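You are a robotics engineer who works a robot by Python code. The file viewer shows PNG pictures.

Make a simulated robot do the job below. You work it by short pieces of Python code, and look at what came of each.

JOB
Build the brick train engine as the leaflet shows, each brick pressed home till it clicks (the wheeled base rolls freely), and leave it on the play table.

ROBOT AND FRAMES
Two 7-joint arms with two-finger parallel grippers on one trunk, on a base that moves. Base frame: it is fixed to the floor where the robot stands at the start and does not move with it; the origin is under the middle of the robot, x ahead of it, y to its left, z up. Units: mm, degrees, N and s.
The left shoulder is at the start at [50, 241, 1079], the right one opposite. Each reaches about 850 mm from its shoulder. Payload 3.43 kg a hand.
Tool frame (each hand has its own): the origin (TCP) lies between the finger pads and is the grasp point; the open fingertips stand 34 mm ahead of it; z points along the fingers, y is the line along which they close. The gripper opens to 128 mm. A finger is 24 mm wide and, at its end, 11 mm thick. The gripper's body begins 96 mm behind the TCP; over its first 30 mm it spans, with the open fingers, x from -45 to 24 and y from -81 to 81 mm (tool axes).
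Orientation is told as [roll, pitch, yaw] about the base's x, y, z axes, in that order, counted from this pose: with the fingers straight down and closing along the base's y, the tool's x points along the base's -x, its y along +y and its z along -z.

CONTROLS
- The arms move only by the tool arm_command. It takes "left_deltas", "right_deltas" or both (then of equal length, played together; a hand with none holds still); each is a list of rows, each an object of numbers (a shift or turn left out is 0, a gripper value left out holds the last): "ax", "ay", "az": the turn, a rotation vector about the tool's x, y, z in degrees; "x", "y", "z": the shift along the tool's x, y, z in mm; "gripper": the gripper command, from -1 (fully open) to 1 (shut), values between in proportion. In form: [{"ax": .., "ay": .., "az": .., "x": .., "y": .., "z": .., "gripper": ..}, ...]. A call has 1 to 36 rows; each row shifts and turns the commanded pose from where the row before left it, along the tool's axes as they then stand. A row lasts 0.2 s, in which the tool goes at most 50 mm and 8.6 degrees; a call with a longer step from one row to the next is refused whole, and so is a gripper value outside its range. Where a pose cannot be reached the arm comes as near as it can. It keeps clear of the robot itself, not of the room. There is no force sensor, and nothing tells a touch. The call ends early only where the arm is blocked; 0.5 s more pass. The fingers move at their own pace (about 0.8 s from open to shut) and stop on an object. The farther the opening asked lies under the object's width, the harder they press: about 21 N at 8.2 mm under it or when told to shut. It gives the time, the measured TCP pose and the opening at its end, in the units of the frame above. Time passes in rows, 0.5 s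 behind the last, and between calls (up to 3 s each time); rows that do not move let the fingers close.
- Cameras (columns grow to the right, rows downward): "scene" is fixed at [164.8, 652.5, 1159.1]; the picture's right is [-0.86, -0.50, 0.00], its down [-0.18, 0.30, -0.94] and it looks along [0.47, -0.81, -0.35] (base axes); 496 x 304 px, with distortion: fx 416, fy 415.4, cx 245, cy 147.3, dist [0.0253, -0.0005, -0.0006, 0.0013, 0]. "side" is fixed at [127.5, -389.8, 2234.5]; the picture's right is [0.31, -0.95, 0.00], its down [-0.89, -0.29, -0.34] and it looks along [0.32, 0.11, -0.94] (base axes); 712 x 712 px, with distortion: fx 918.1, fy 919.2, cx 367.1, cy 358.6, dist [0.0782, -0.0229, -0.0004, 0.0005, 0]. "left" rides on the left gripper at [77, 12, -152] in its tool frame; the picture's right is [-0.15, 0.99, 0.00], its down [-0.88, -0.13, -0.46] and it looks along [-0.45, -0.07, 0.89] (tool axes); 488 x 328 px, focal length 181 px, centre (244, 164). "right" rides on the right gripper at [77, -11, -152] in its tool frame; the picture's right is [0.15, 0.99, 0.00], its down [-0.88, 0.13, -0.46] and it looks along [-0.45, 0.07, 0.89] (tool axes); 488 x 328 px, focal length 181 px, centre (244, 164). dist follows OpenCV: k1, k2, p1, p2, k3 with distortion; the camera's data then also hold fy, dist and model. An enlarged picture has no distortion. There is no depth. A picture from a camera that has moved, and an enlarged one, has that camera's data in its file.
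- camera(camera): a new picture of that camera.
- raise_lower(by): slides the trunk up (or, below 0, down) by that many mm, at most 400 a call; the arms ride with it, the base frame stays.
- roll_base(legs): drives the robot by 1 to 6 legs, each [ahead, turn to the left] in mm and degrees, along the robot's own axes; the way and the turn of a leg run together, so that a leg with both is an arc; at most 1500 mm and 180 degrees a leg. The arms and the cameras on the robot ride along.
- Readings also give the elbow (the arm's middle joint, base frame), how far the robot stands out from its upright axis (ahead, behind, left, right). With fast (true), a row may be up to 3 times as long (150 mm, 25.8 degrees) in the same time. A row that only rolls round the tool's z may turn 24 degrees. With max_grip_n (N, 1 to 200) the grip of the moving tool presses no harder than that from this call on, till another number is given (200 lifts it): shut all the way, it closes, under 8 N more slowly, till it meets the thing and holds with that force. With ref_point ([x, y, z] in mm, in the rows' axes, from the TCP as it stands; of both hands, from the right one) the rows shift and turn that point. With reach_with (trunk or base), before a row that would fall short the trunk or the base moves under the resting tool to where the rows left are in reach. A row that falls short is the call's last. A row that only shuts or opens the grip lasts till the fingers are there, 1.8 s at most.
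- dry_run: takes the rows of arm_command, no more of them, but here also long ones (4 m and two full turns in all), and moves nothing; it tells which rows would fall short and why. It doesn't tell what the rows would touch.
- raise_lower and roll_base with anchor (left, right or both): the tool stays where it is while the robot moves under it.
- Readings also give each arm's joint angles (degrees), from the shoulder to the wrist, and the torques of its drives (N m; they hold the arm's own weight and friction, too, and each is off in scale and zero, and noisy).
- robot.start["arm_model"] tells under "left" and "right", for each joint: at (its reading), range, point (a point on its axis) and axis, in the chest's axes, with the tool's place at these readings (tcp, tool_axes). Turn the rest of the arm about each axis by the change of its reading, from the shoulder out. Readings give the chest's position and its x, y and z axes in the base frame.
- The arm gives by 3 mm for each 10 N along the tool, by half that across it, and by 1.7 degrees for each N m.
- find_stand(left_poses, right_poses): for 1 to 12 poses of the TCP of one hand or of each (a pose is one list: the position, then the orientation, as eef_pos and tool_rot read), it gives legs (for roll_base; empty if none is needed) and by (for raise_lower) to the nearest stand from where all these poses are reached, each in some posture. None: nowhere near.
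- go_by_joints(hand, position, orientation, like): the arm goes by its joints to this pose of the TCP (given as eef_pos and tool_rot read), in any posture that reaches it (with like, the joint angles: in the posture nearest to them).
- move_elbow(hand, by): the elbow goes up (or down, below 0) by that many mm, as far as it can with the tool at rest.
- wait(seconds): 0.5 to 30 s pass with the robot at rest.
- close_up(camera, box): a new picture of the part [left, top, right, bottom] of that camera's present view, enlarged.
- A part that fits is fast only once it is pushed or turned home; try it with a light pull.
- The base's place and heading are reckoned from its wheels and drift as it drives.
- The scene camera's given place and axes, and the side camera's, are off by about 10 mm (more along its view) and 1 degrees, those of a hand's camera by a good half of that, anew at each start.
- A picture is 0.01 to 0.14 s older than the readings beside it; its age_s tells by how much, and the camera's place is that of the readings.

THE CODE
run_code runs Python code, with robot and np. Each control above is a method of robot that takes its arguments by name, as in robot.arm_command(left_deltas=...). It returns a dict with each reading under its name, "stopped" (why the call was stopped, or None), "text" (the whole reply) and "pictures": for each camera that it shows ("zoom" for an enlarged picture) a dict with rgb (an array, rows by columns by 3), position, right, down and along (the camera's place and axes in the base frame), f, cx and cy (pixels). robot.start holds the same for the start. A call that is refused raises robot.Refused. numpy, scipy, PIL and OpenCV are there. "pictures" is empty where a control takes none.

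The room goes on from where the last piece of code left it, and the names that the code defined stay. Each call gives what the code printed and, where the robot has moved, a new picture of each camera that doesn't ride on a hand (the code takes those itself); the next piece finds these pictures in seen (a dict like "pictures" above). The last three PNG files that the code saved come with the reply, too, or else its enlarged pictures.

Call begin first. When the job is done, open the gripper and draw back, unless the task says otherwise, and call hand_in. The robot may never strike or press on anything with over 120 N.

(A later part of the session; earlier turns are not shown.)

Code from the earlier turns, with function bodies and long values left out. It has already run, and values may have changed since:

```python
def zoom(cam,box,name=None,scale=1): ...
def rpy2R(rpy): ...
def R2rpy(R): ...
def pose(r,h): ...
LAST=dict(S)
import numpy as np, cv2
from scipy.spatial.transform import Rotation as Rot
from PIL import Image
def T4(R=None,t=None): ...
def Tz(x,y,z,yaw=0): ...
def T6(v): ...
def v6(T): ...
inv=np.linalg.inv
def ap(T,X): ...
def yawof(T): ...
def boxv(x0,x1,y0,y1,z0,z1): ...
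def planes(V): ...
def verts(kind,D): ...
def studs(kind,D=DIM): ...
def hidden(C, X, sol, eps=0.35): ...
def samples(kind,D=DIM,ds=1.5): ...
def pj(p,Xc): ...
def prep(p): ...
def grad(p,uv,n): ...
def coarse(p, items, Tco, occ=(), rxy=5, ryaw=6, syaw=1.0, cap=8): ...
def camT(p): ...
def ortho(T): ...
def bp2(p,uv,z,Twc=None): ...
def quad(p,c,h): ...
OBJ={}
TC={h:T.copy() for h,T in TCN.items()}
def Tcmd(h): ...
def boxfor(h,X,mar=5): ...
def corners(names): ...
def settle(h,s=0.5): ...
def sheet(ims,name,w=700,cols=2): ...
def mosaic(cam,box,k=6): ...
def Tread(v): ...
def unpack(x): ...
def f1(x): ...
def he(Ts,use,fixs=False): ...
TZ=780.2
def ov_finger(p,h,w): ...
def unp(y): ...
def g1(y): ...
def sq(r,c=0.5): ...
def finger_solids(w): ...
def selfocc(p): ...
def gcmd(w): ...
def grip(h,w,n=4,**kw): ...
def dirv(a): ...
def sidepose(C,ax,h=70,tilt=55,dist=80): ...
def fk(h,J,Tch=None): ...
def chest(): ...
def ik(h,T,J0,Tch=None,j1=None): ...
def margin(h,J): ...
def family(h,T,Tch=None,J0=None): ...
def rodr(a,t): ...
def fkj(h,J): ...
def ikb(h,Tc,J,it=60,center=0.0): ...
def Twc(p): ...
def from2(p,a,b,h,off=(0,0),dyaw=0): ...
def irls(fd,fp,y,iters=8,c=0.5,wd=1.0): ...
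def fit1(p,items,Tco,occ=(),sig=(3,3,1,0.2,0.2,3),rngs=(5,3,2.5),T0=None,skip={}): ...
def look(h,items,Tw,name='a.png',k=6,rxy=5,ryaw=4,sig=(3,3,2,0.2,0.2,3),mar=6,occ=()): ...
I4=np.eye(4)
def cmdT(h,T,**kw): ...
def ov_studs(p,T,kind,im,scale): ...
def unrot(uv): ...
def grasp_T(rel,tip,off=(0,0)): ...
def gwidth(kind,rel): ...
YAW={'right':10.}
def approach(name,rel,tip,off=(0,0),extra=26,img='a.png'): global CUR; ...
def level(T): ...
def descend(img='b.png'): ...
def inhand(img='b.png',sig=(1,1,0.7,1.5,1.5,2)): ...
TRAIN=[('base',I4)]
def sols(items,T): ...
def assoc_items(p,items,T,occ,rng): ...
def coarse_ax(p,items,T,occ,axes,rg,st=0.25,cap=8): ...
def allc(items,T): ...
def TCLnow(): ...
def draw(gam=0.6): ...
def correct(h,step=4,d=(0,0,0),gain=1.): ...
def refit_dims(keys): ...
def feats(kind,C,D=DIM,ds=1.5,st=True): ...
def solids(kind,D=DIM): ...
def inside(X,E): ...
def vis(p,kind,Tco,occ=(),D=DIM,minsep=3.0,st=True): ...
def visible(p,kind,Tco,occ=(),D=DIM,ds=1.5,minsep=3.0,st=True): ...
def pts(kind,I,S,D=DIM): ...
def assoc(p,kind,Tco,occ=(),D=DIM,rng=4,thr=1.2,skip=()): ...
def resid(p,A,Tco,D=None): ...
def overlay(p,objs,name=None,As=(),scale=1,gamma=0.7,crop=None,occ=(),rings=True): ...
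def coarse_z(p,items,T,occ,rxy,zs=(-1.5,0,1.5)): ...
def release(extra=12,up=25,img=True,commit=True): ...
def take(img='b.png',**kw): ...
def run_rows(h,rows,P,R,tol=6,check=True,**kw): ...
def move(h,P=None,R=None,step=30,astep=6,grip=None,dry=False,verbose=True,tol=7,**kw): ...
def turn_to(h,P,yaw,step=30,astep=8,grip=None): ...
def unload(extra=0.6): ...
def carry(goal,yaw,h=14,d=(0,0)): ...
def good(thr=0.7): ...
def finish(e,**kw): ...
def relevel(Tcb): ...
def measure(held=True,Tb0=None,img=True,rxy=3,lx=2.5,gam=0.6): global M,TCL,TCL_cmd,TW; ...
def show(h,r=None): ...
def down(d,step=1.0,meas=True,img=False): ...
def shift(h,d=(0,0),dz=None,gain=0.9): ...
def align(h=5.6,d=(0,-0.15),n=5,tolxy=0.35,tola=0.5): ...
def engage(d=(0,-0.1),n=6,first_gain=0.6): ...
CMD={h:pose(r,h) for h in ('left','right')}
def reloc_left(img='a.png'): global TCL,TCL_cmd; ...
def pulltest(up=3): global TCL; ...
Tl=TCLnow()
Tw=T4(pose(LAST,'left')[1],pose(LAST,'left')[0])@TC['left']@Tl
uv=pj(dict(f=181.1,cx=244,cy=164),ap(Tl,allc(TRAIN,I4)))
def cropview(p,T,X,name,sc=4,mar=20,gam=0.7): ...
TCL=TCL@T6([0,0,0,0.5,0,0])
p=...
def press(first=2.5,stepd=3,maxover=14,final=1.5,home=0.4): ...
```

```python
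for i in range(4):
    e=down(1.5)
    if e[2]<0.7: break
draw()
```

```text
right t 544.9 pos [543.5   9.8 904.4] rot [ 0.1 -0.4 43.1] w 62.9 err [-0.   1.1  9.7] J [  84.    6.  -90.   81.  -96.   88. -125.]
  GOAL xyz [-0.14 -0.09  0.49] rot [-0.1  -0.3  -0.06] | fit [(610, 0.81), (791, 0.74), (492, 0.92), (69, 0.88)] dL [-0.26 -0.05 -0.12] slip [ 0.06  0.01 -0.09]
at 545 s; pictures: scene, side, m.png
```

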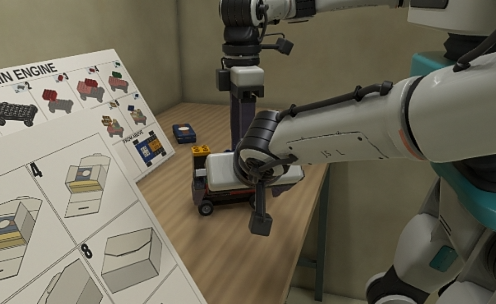

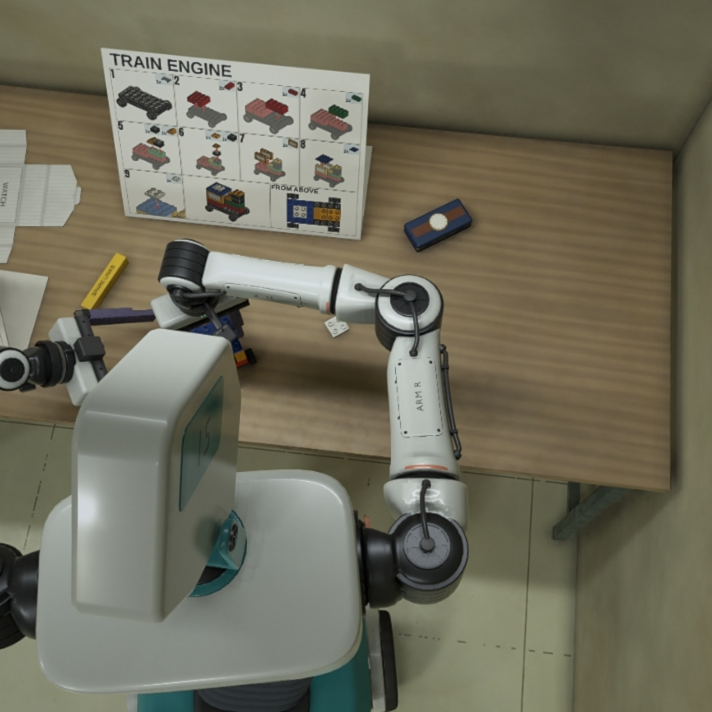

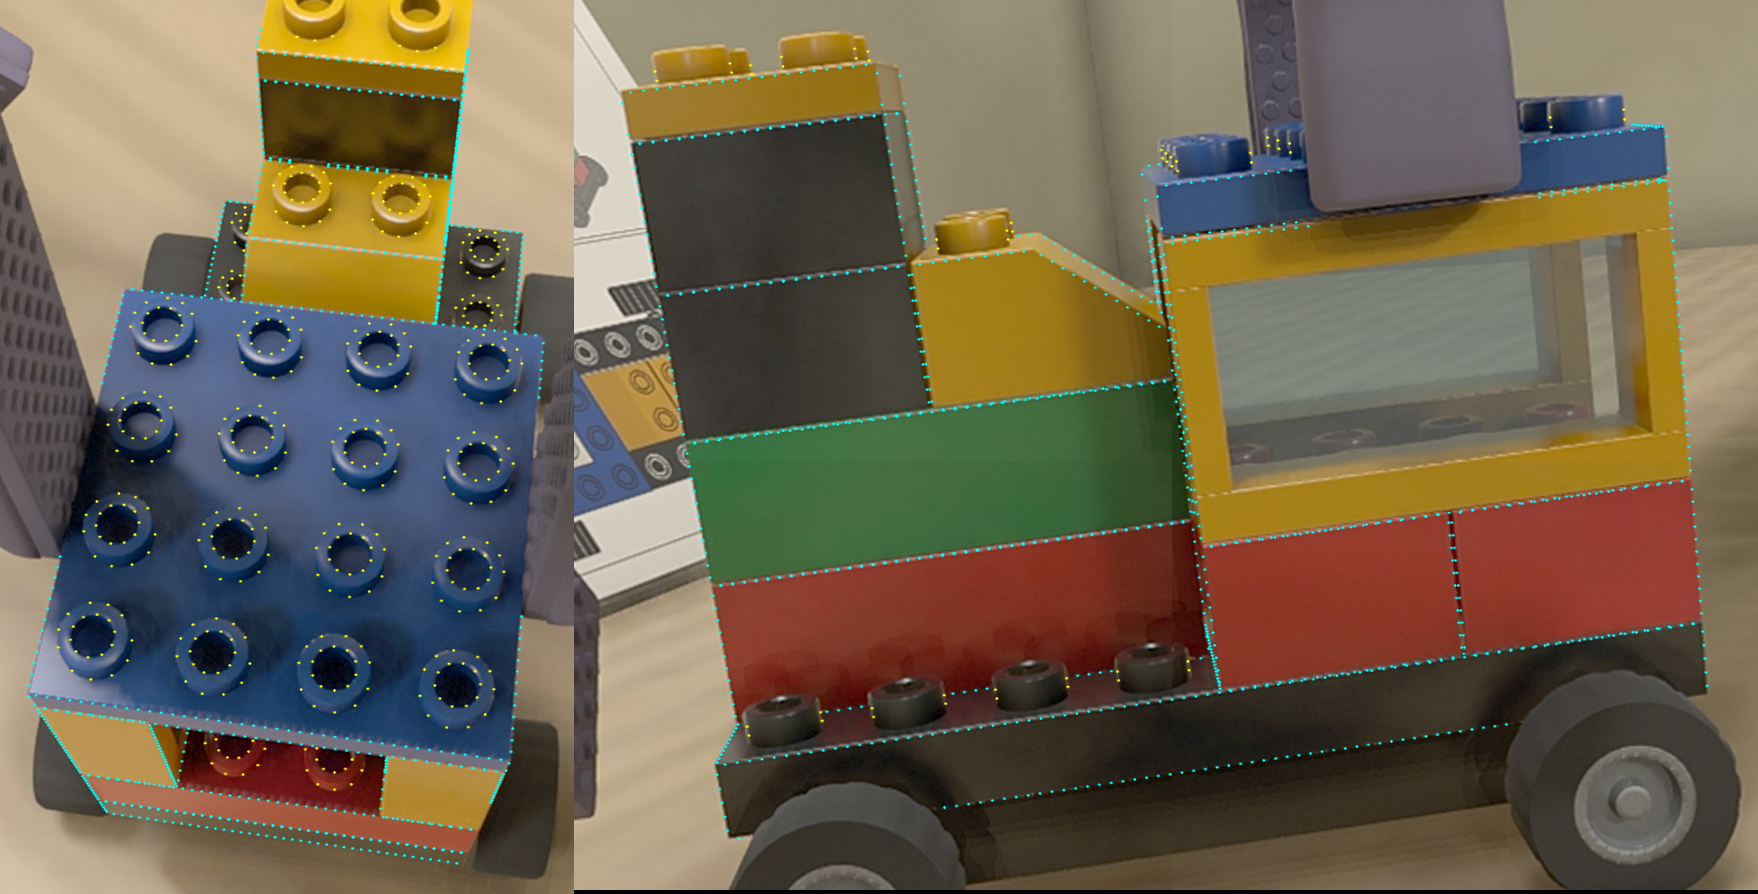

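```python
down(1.0,meas=False)
r=pulltest()
draw()
```

```text
right t 545.8 pos [543.7  10.2 904.2] rot [ 0.  -0.5 43.1] w 62.9 err [ 0.2  1.5 10.5] J [  84.    6.  -90.   81.  -96.   88. -125.]
right t 547.8 pos [543.    9.4 904.5] rot [ 0.1 -0.2 43.1] w 62.9 err [-0.5  0.7  0.9] J [  84.    6.  -90.   82.  -96.   89. -125.]
  GOAL xyz [-0.11 -0.11  0.35] rot [-0.07 -0.26 -0.08] | fit [(599, 0.79), (811, 0.73), (493, 0.91), (69, 0.67)] dL [-1.66  0.04  0.61] slip [-0.01  0.    0.04]
right t 549.0 pos [543.5   6.9 905.2] rot [-0.1  0.1 43.2] w 62.9 err [-0.  -1.8 -1.4] J [  84.    6.  -90.   82.  -96.   89. -125.]
  GOAL xyz [-0.03 -0.01  0.28] rot [-0.21 -0.18 -0.08] | fit [(610, 0.77), (817, 0.65), (493, 0.91), (68, 0.62)] dL [-0.61 -0.48  2.28] slip [ 0.01 -0.   -0.03]
PULL: train rose 2.28 gap 0.28
right t 550.7 pos [544.8   8.8 904.6] rot [ 0.  -0.5 43.1] w 62.9 err [1.3 0.1 1.3] J [  84.    6.  -90.   82.  -96.   88. -124.]
at 551 s; pictures: scene, side, m.png
```

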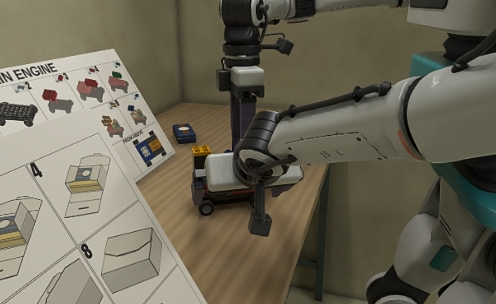

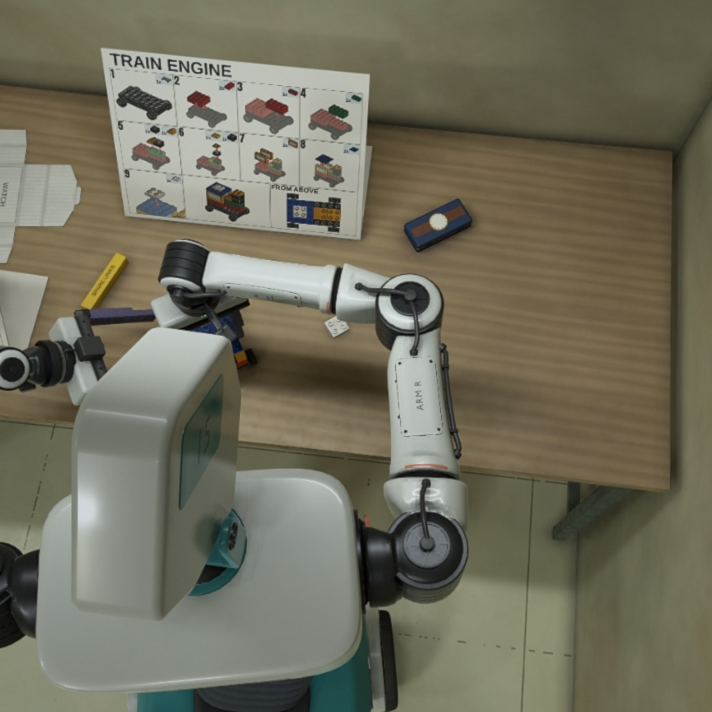

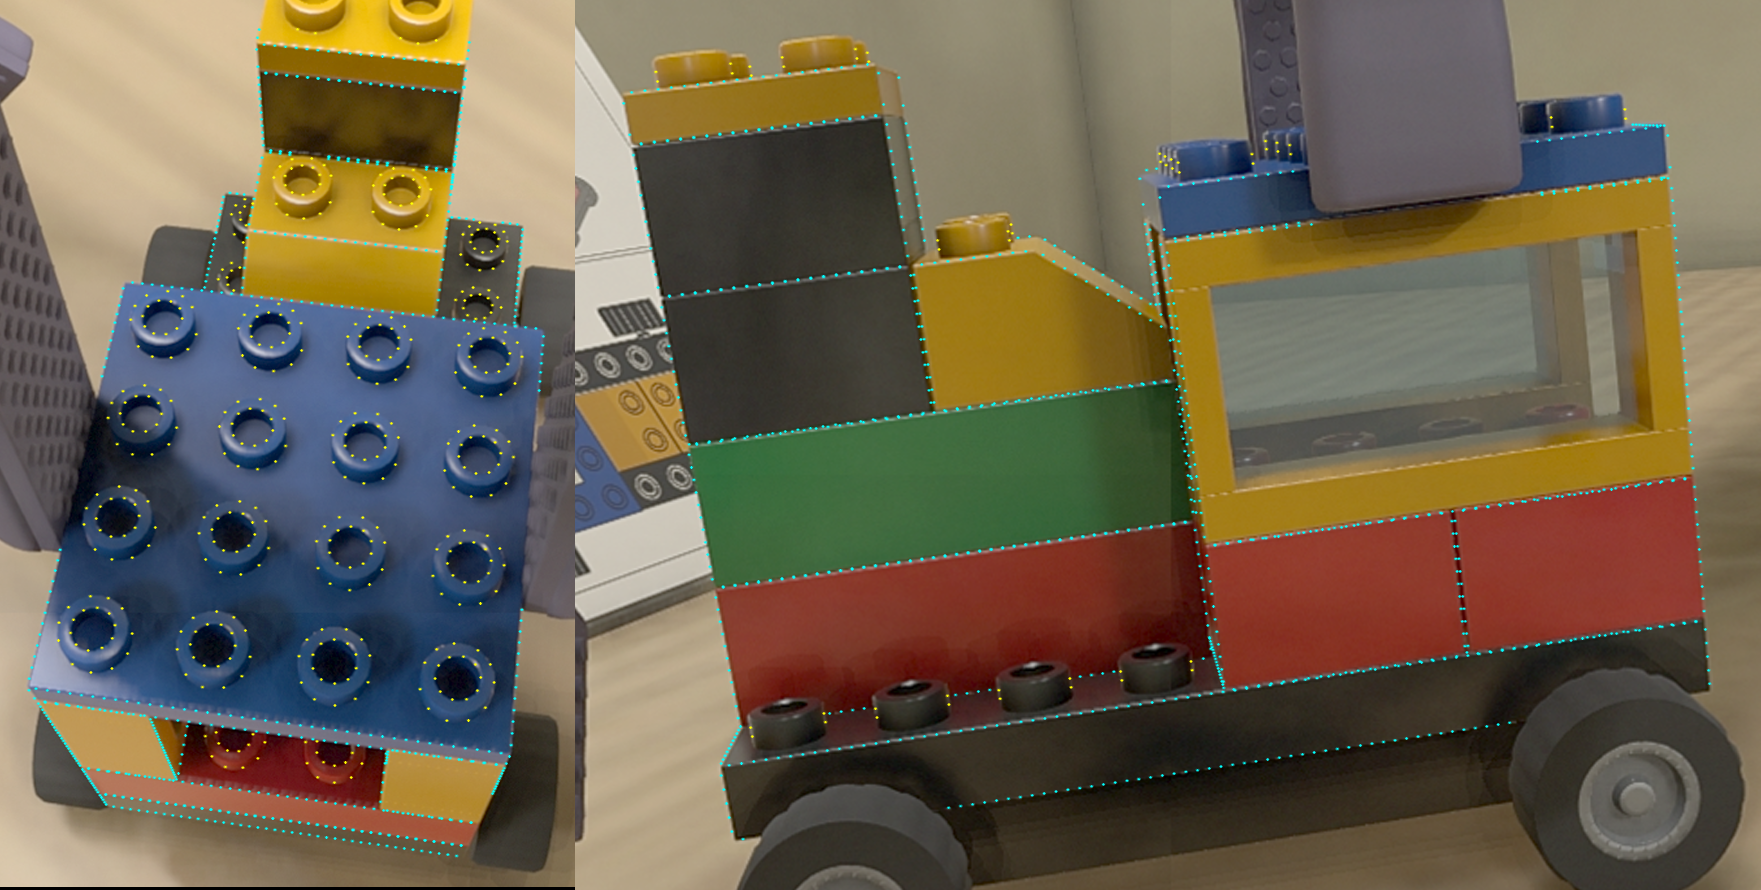

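```python
e=release(extra=14,up=30)
print(len(TRAIN))
```

```text
right width 77.9
right t 553.4 pos [542.9   8.5 935.5] rot [ 0.1 -0.1 43.1] w 77.9 err [-0.6 -0.2  2.2] J [  86.    6.  -88.   82.  -94.   91. -124.]
  GOAL xyz [-0.09 -0.08  0.24] rot [ 0.13 -0.18  0.04] | fit [(706, 0.77), (829, 0.66), (538, 0.85), (121, 0.6)] dL [-0.82 -0.11  0.09] slip 
placed blue 11
12
at 553 s; pictures: scene, side, m.png
```

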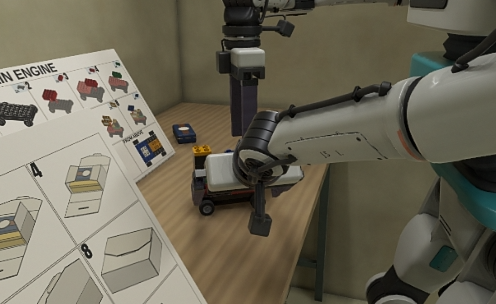

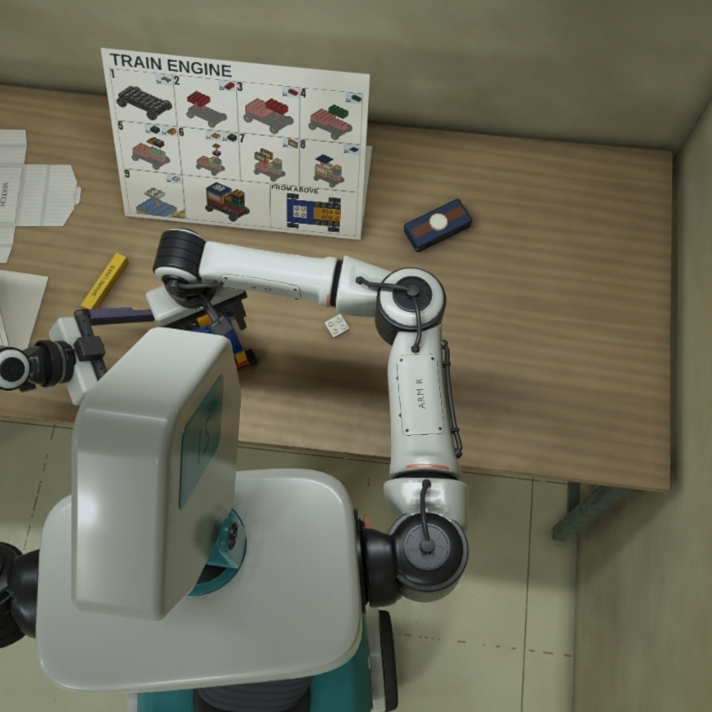

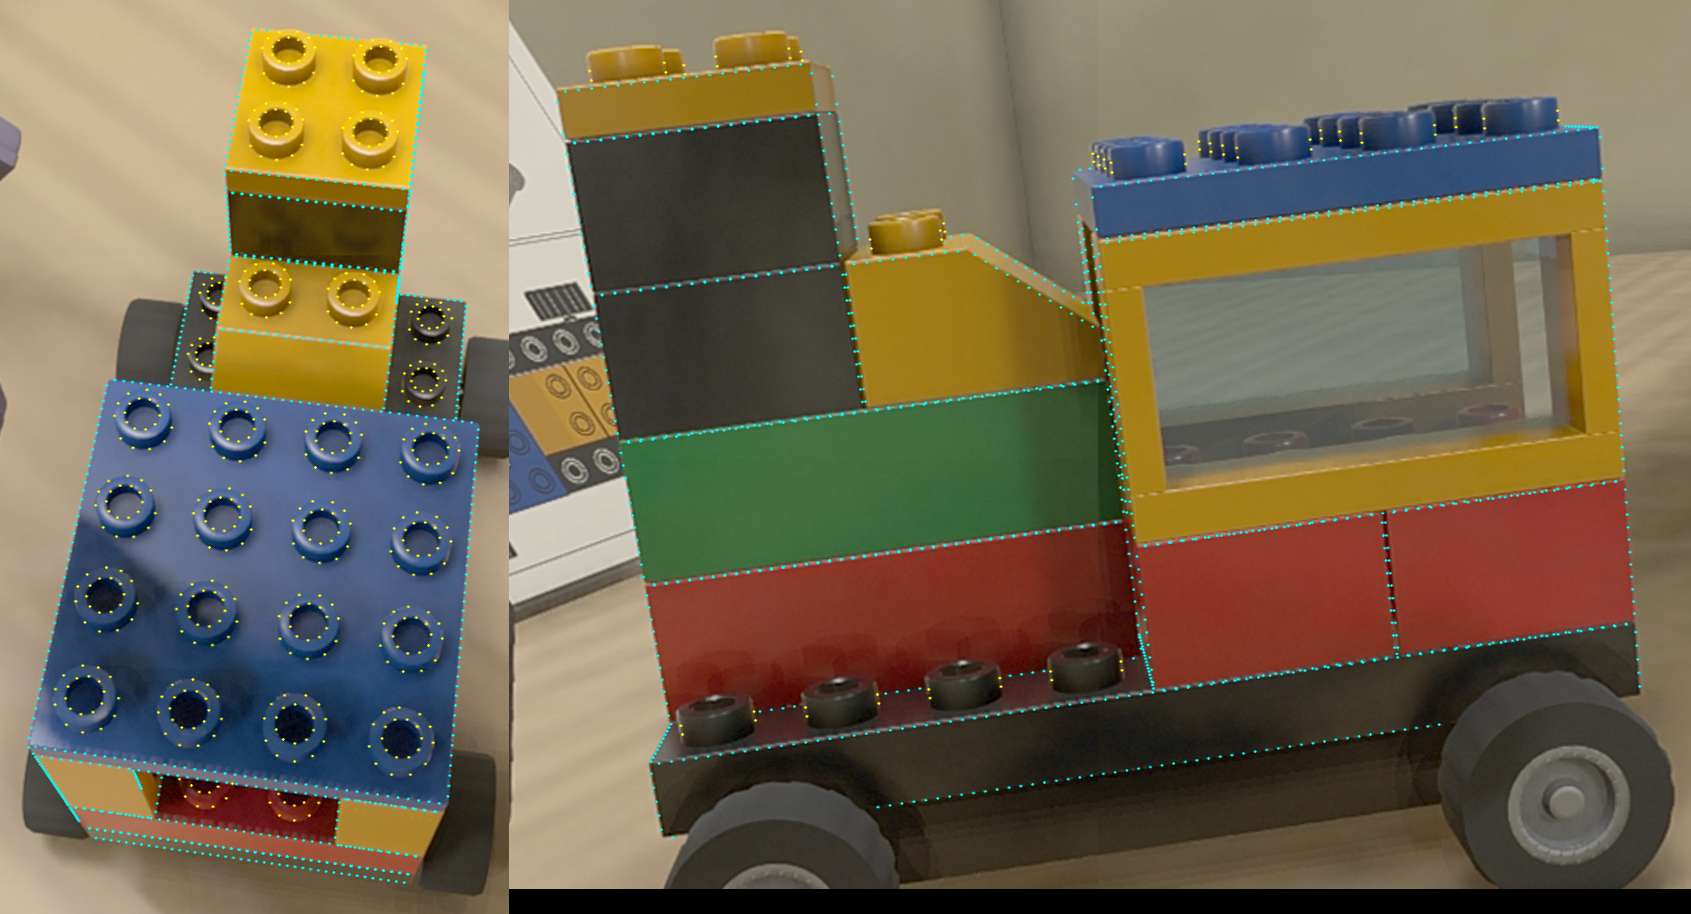

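```python
im=cropview(M['pr'],M['Tr'],[[-64,-32,64],[-64,32,64],[-64,-32,0],[-64,32,0]],'s1.png',sc=3)
zoom('side',[120,160,370,240],'s2.png',1)
```

```text
at 553 s; pictures: s1.png, s2.png
```

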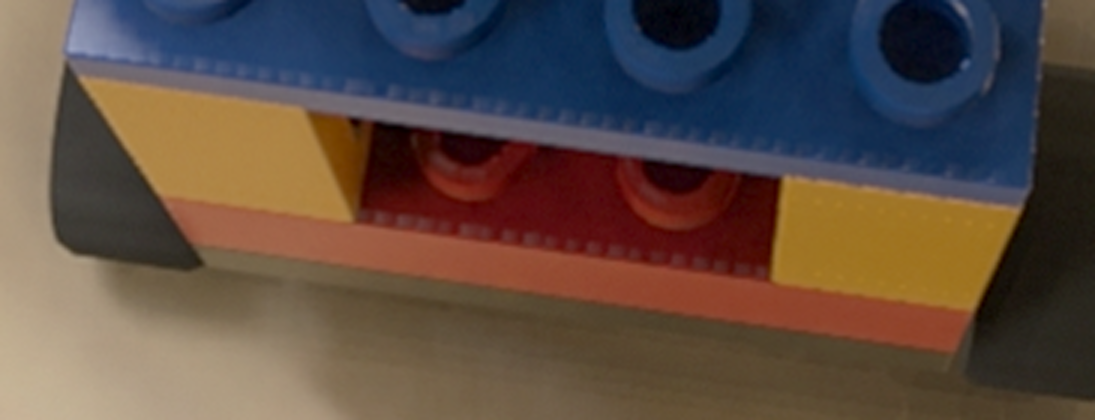

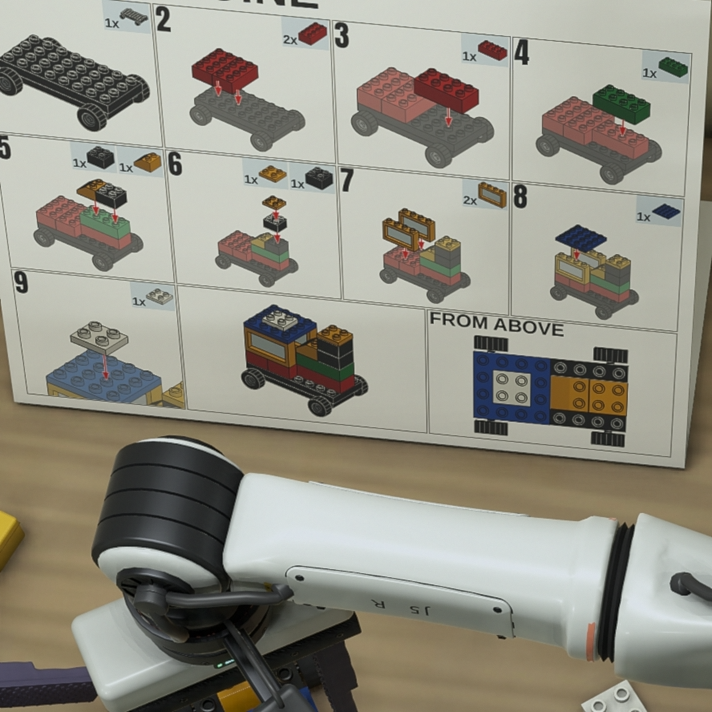

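```python
k,T=OBJ['white']; OBJ['white']=(k,Tz(T[0,3]+2.5,T[1,3]+2.5,TZ,yawof(T)))
YAW['right']=43.0
p=approach('white',0,3.0,img='a.png')
print(OBJ['white'][1][:3,3],yawof(OBJ['white'][1]))
```

```text
right t 555.9 pos [ 657.1 -150.2  976.1] rot [ 0.1  0.  48.7] w 58.0 err [-1.3 -0.8  1.1] J [  89.   34.  -84.   91.  -90.   96. -149.]
right t 558.3 pos [ 658.5 -151.2  839. ] rot [-0.1  0.1 48.6] w 58.0 err [ 0.1 -1.8  0.4] J [  77.   33.  -90.   88. -101.   82. -150.]
look [ 659.13 -151.68  780.1 ] 49.13 score 7.0 {'n': 180, 'inl': 0.87, 'med': 0.26, 'd': [-0.12, 0.11, -0.1, 0.01, 0.0, 0.32], 'sd': [0.12, 0.04, 0.29, 0.15, 0.14, 0.15]}
[ 659.13 -151.68  780.2 ] 49.13370899740421
at 558 s; pictures: scene, side, a.png
```

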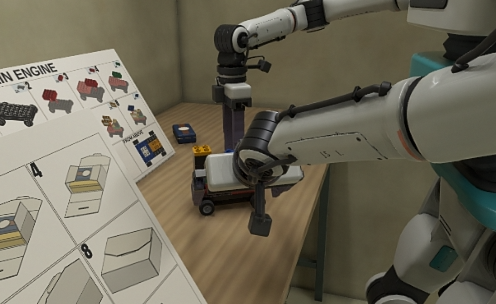

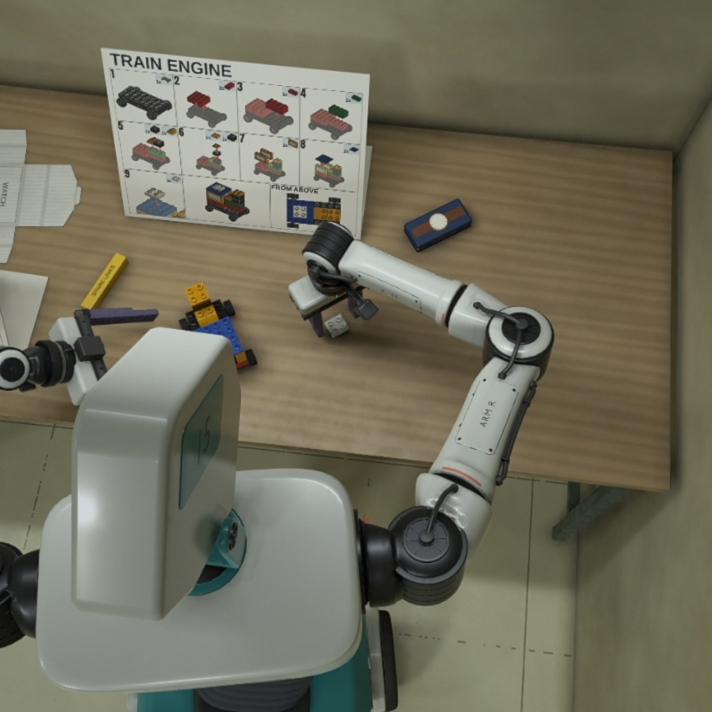

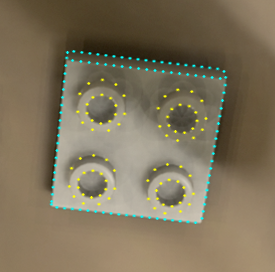

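```python
descend('b.png')
```

```text
look [ 659.74 -151.25  779.8 ] 49.05 score 7.1 {'n': 157, 'inl': 0.84, 'med': 0.3, 'd': [0.08, 0.22, -0.4, 0.01, -0.01, -0.08], 'sd': [0.13, 0.06, 0.31, 0.14, 0.14, 0.16]}
tool in obj [ 0.11 -0.65 42.  ] want [ 0.  0. 37.]
right t 560.9 pos [ 659.2 -150.7  816.9] rot [-0.1  0.  49.1] w 58.0 err [ 0.8 -1.3  1.2] J [  75.   32.  -91.   86. -102.   80. -151.]
look [ 659.07 -151.4   780.05] 49.11 score 6.8 {'n': 179, 'inl': 0.88, 'med': 0.28, 'd': [0.22, -0.07, -0.15, 0.01, 0.01, -0.02], 'sd': [0.11, 0.04, 0.25, 0.14, 0.14, 0.14]}
tool in obj [ 0.61  0.36 36.85] want [ 0.  0. 37.]
at 561 s; pictures: scene, side, b.png
```

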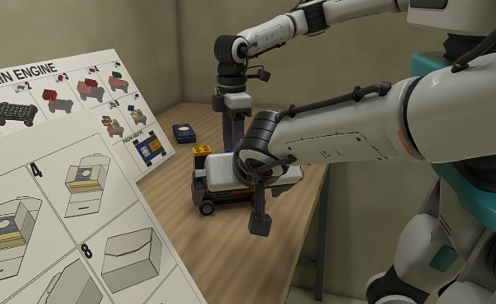

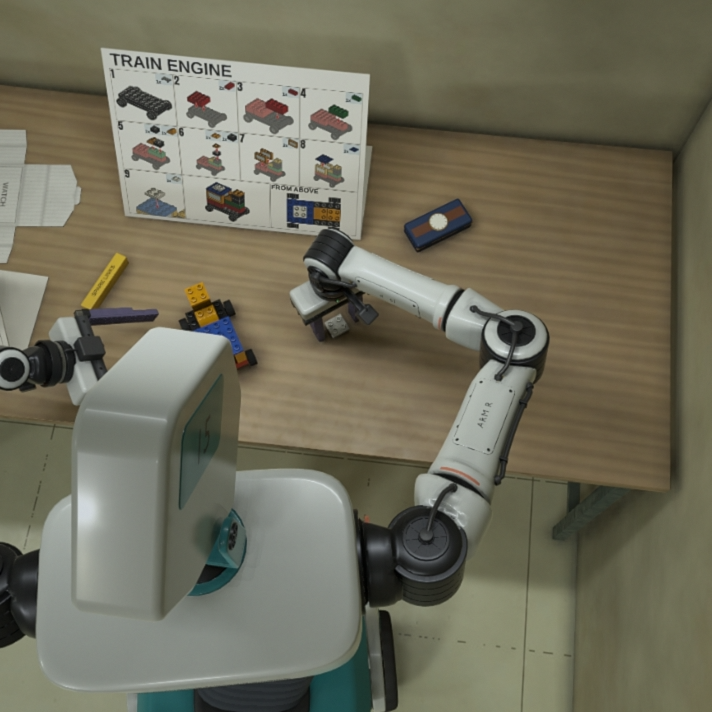

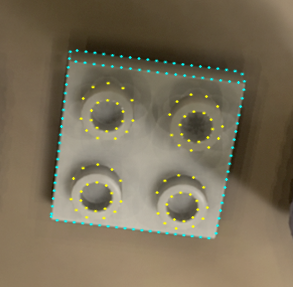

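```python
r=take('b.png')
print(inv(TC['right']@CUR['Tf']))
```

```text
right width 30.9
right t 563.9 pos [ 659.3 -150.2  847.5] rot [-0.1  0.  49.1] w 30.9 err [ 0.9 -0.8  1.8] J [  77.   33.  -90.   88. -100.   83. -150.]
in hand {'n': 141, 'inl': 0.88, 'med': 0.24, 'd': [0.25, 0.03, -0.45, 0.02, 0.28, 0.0], 'sd': [0.13, 0.08, 0.28, 0.35, 0.25, 0.19]}
 tool vs wanted grasp [-0.18  0.35 -0.3   0.13 -0.28  0.01]
[[-1.    0.    0.    0.18]
 [ 0.    1.   -0.    0.35]
 [-0.   -0.   -1.   37.3 ]
 [ 0.    0.    0.    1.  ]]
at 564 s; pictures: scene, side, b.png
```

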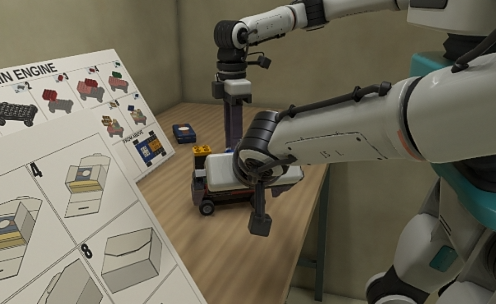

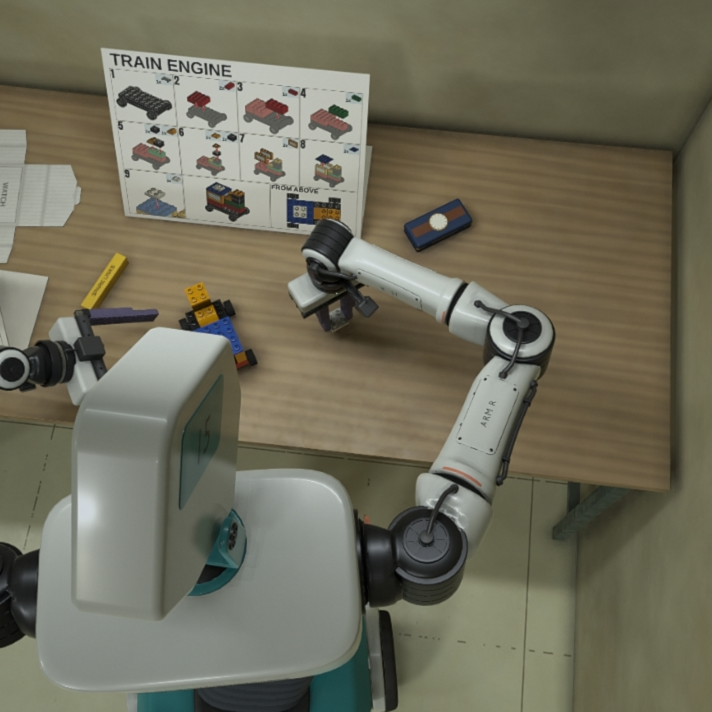

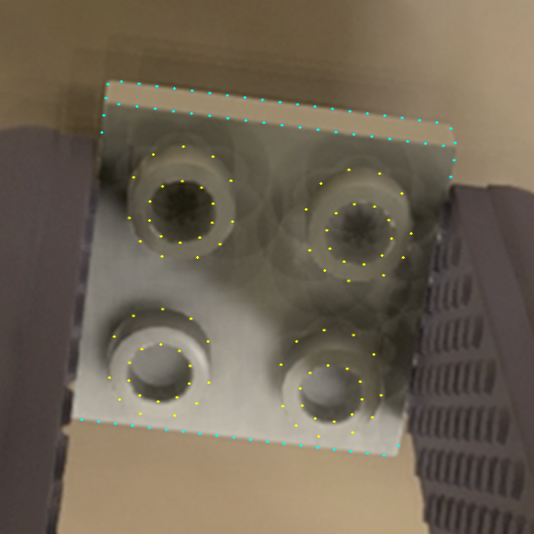

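```python
CUR['stiff']=0.3
carry(Tz(-32,0,64.15,0),43,h=13)
e=measure()
```

```text
right t 567.1 pos [540.4   5.9 978.4] rot [-0.1 -0.4 42.9] w 30.9 err [-2.  -2.1  3.4] J [  90.    6.  -84.   83.  -91.   96. -123.]
right t 569.1 pos [542.4   6.1 928.1] rot [ 0.  -0.4 42.9] w 30.9 err [-0.  -1.9  1.8] J [  86.    7.  -88.   83.  -95.   91. -124.]
  GOAL xyz [-0.8  -0.66 15.33] rot [-0.17 -0.42  0.01] | fit [(852, 0.76), (959, 0.59), (146, 0.88), (14, 0.79)] dL [-0.06  0.34  0.06] slip [-0.03  0.04  0.13]
at 569 s; pictures: scene, side, m.png
```

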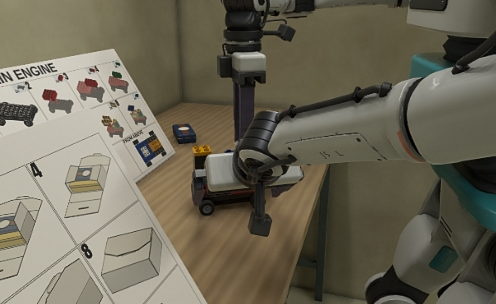

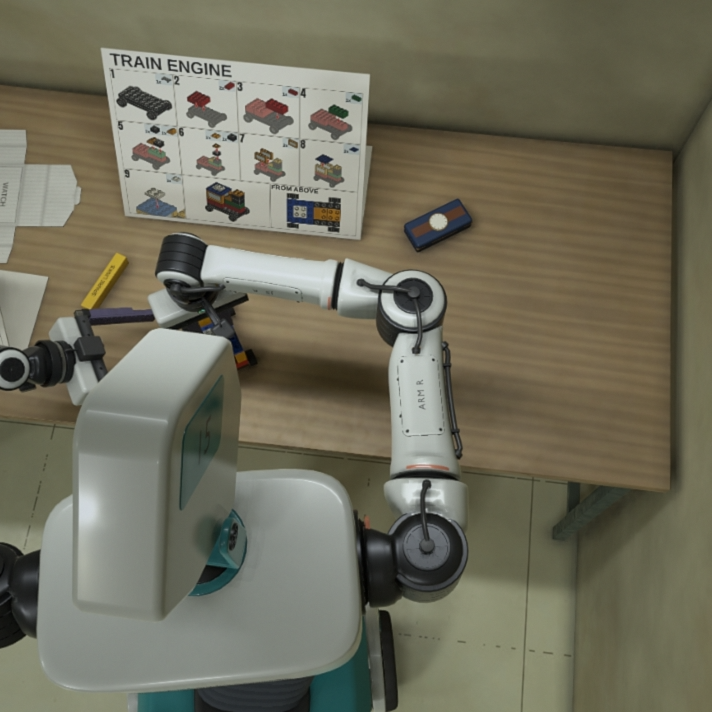

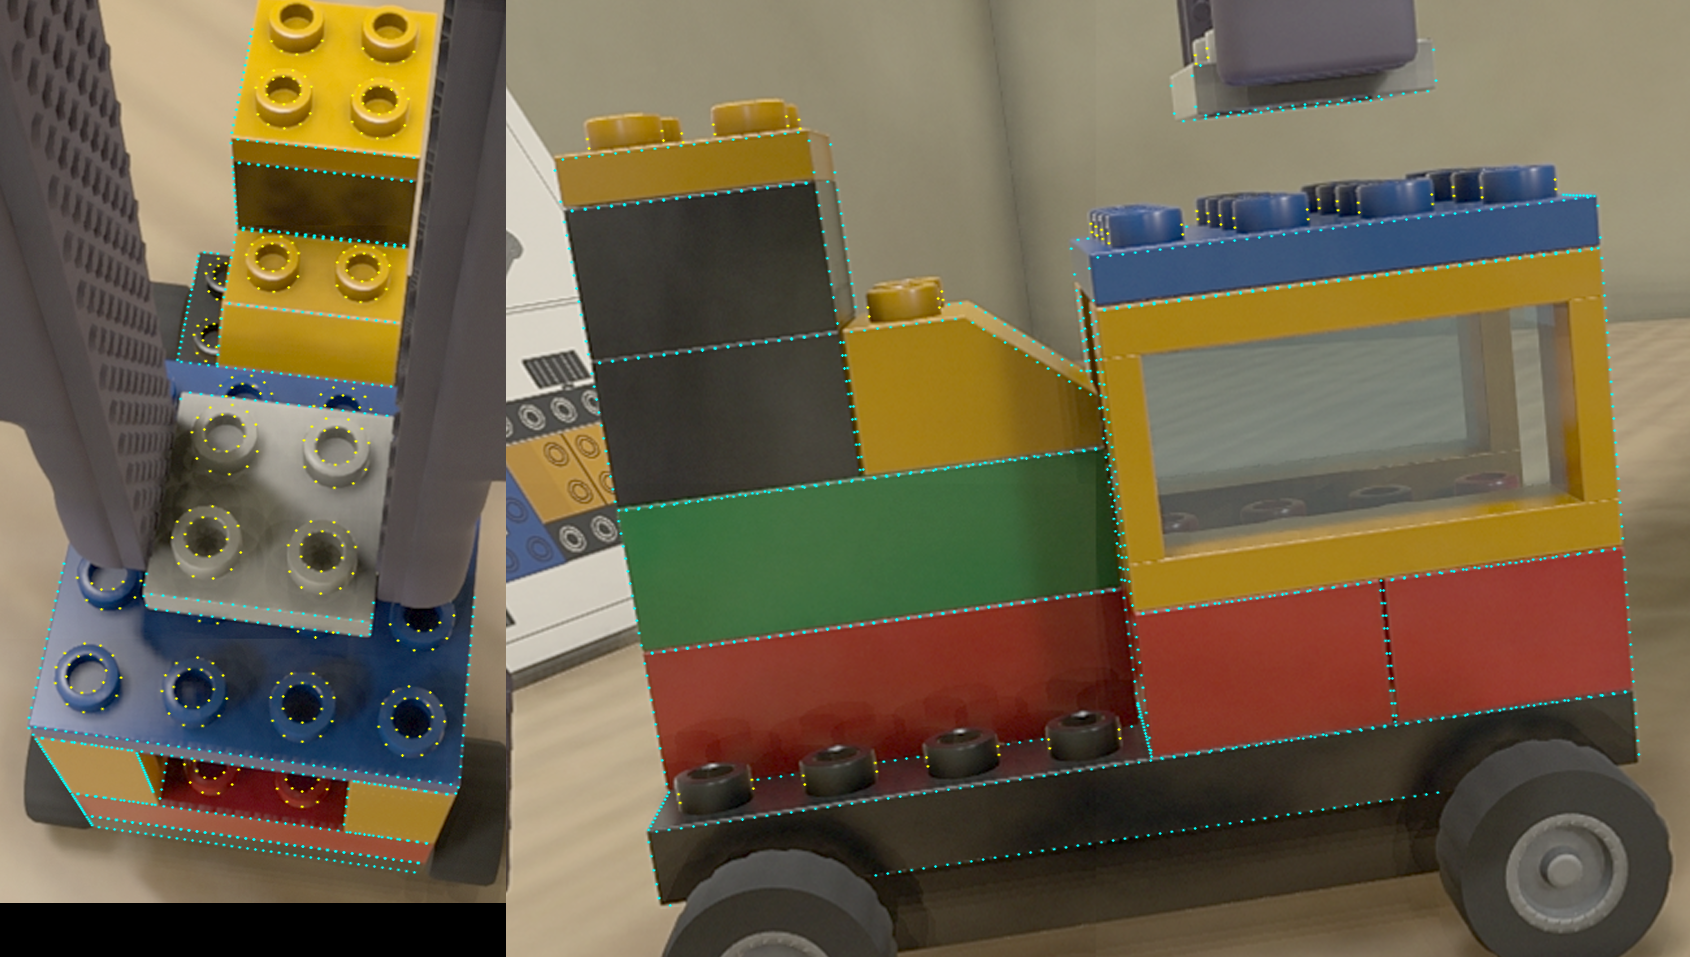

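```python
correct(7,d=(0,-0.1,0)); e=measure()
im=cropview(M['pl'],M['Tl'],[[-64,32,57],[0,32,57],[-64,16,85],[0,16,85]],'s1.png',sc=3)
```

```text
right t 570.6 pos [542.4   7.6 919.3] rot [ 0.   0.2 43. ] w 30.9 err [-0.4 -1.4  1.4] J [  85.    6.  -88.   82.  -95.   90. -124.]
  GOAL xyz [-0.12  0.24  6.32] rot [0.01 0.07 0.06] | fit [(829, 0.79), (954, 0.47), (146, 0.83), (30, 0.73)] dL [-0.1   0.07  0.1 ] slip [-0.03 -0.02  0.13]
at 571 s; pictures: scene, side, m.png, s1.png
```

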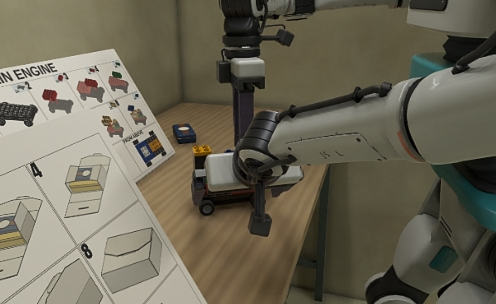

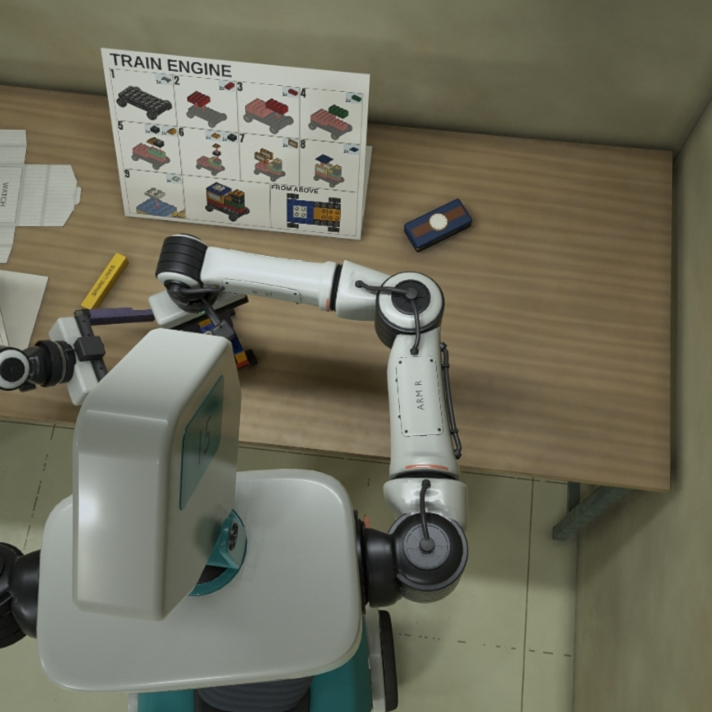

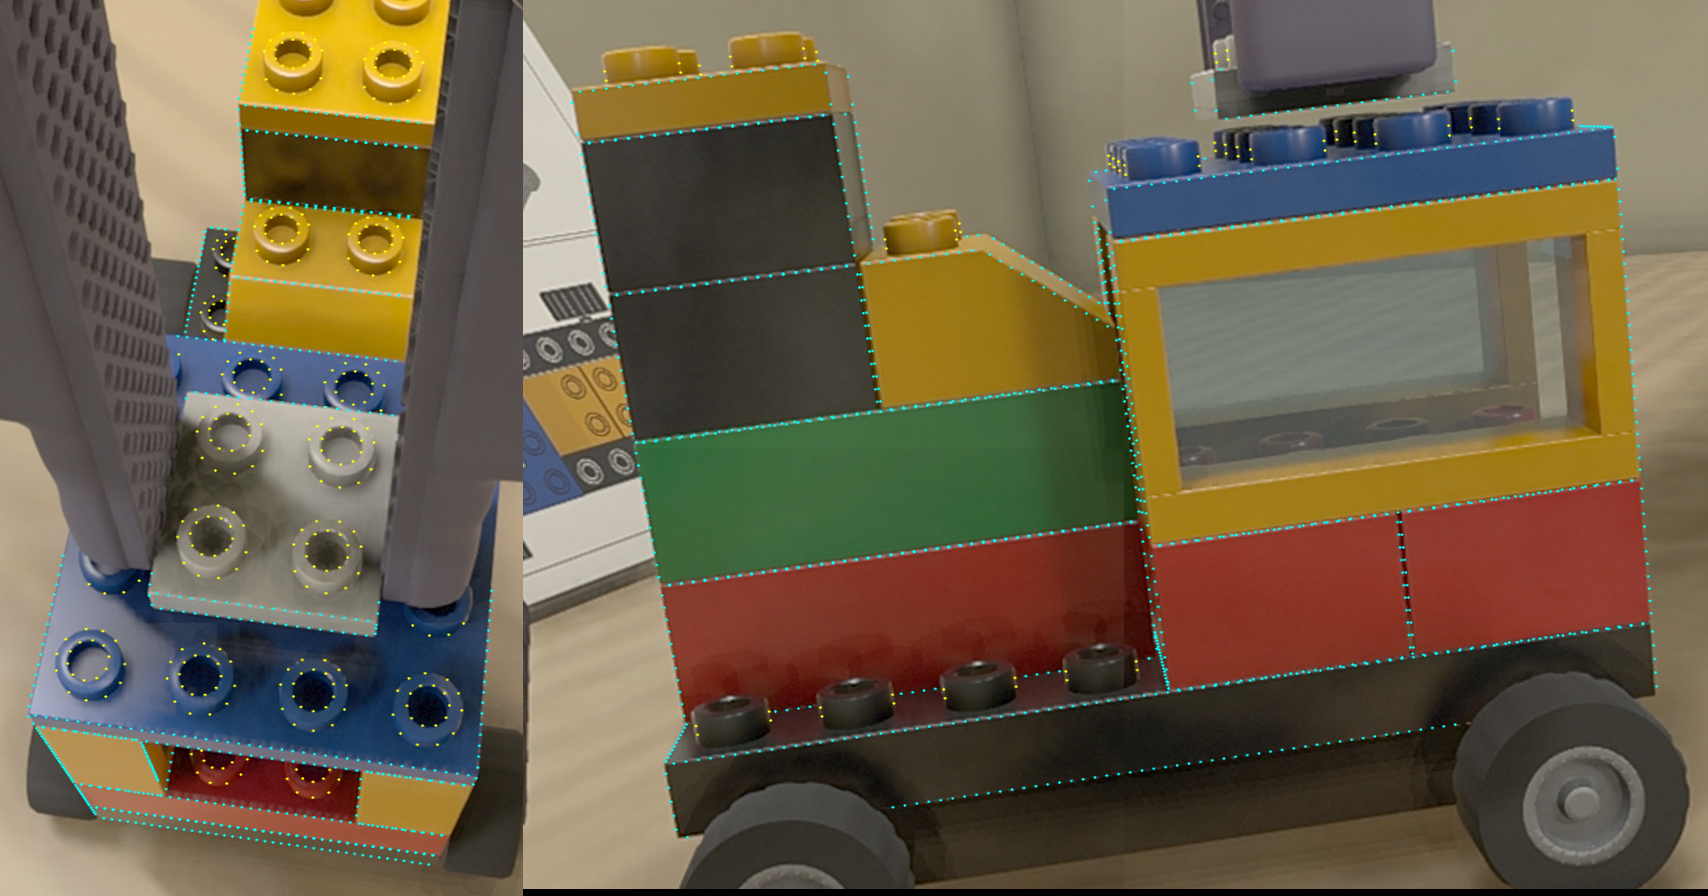

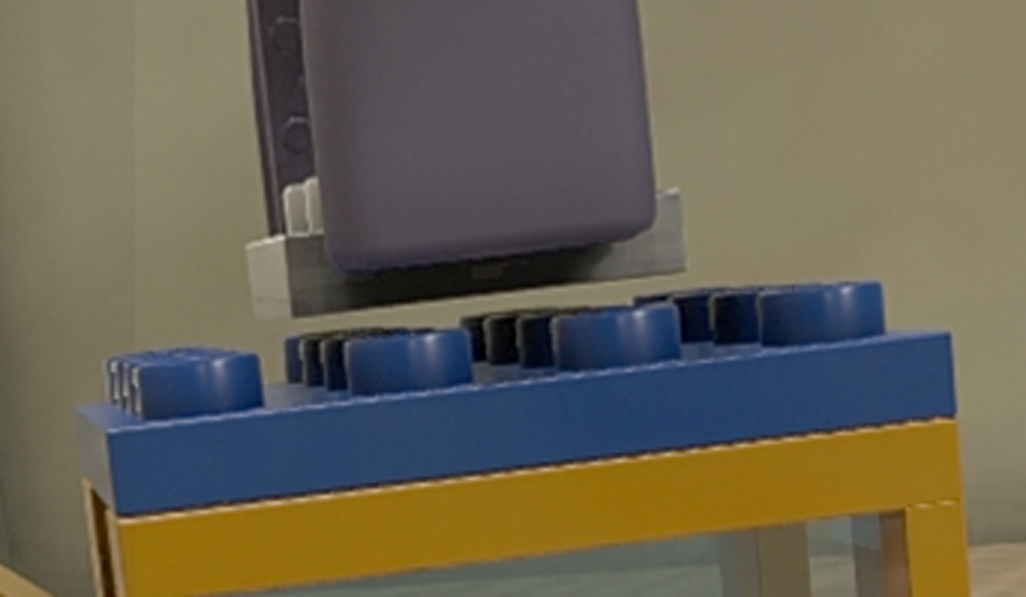

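```python
e=down(2.8)
ok = e[2]<4.15 and max(abs(e[:2]))<0.5
print(ok); draw()
```

```text
right t 572.1 pos [543.8   8.5 917.1] rot [ 0.   0.2 43. ] w 30.9 err [ 1.  -0.5  2. ] J [  85.    6.  -88.   82.  -95.   90. -124.]
  GOAL xyz [ 0.87 -0.11  4.32] rot [-0.1   0.04  0.05] | fit [(824, 0.79), (955, 0.58), (144, 0.83), (16, 0.5)] dL [-0.06  0.26 -0.15] slip [-0.04 -0.02  0.06]
False
at 572 s; pictures: scene, side, m.png
```

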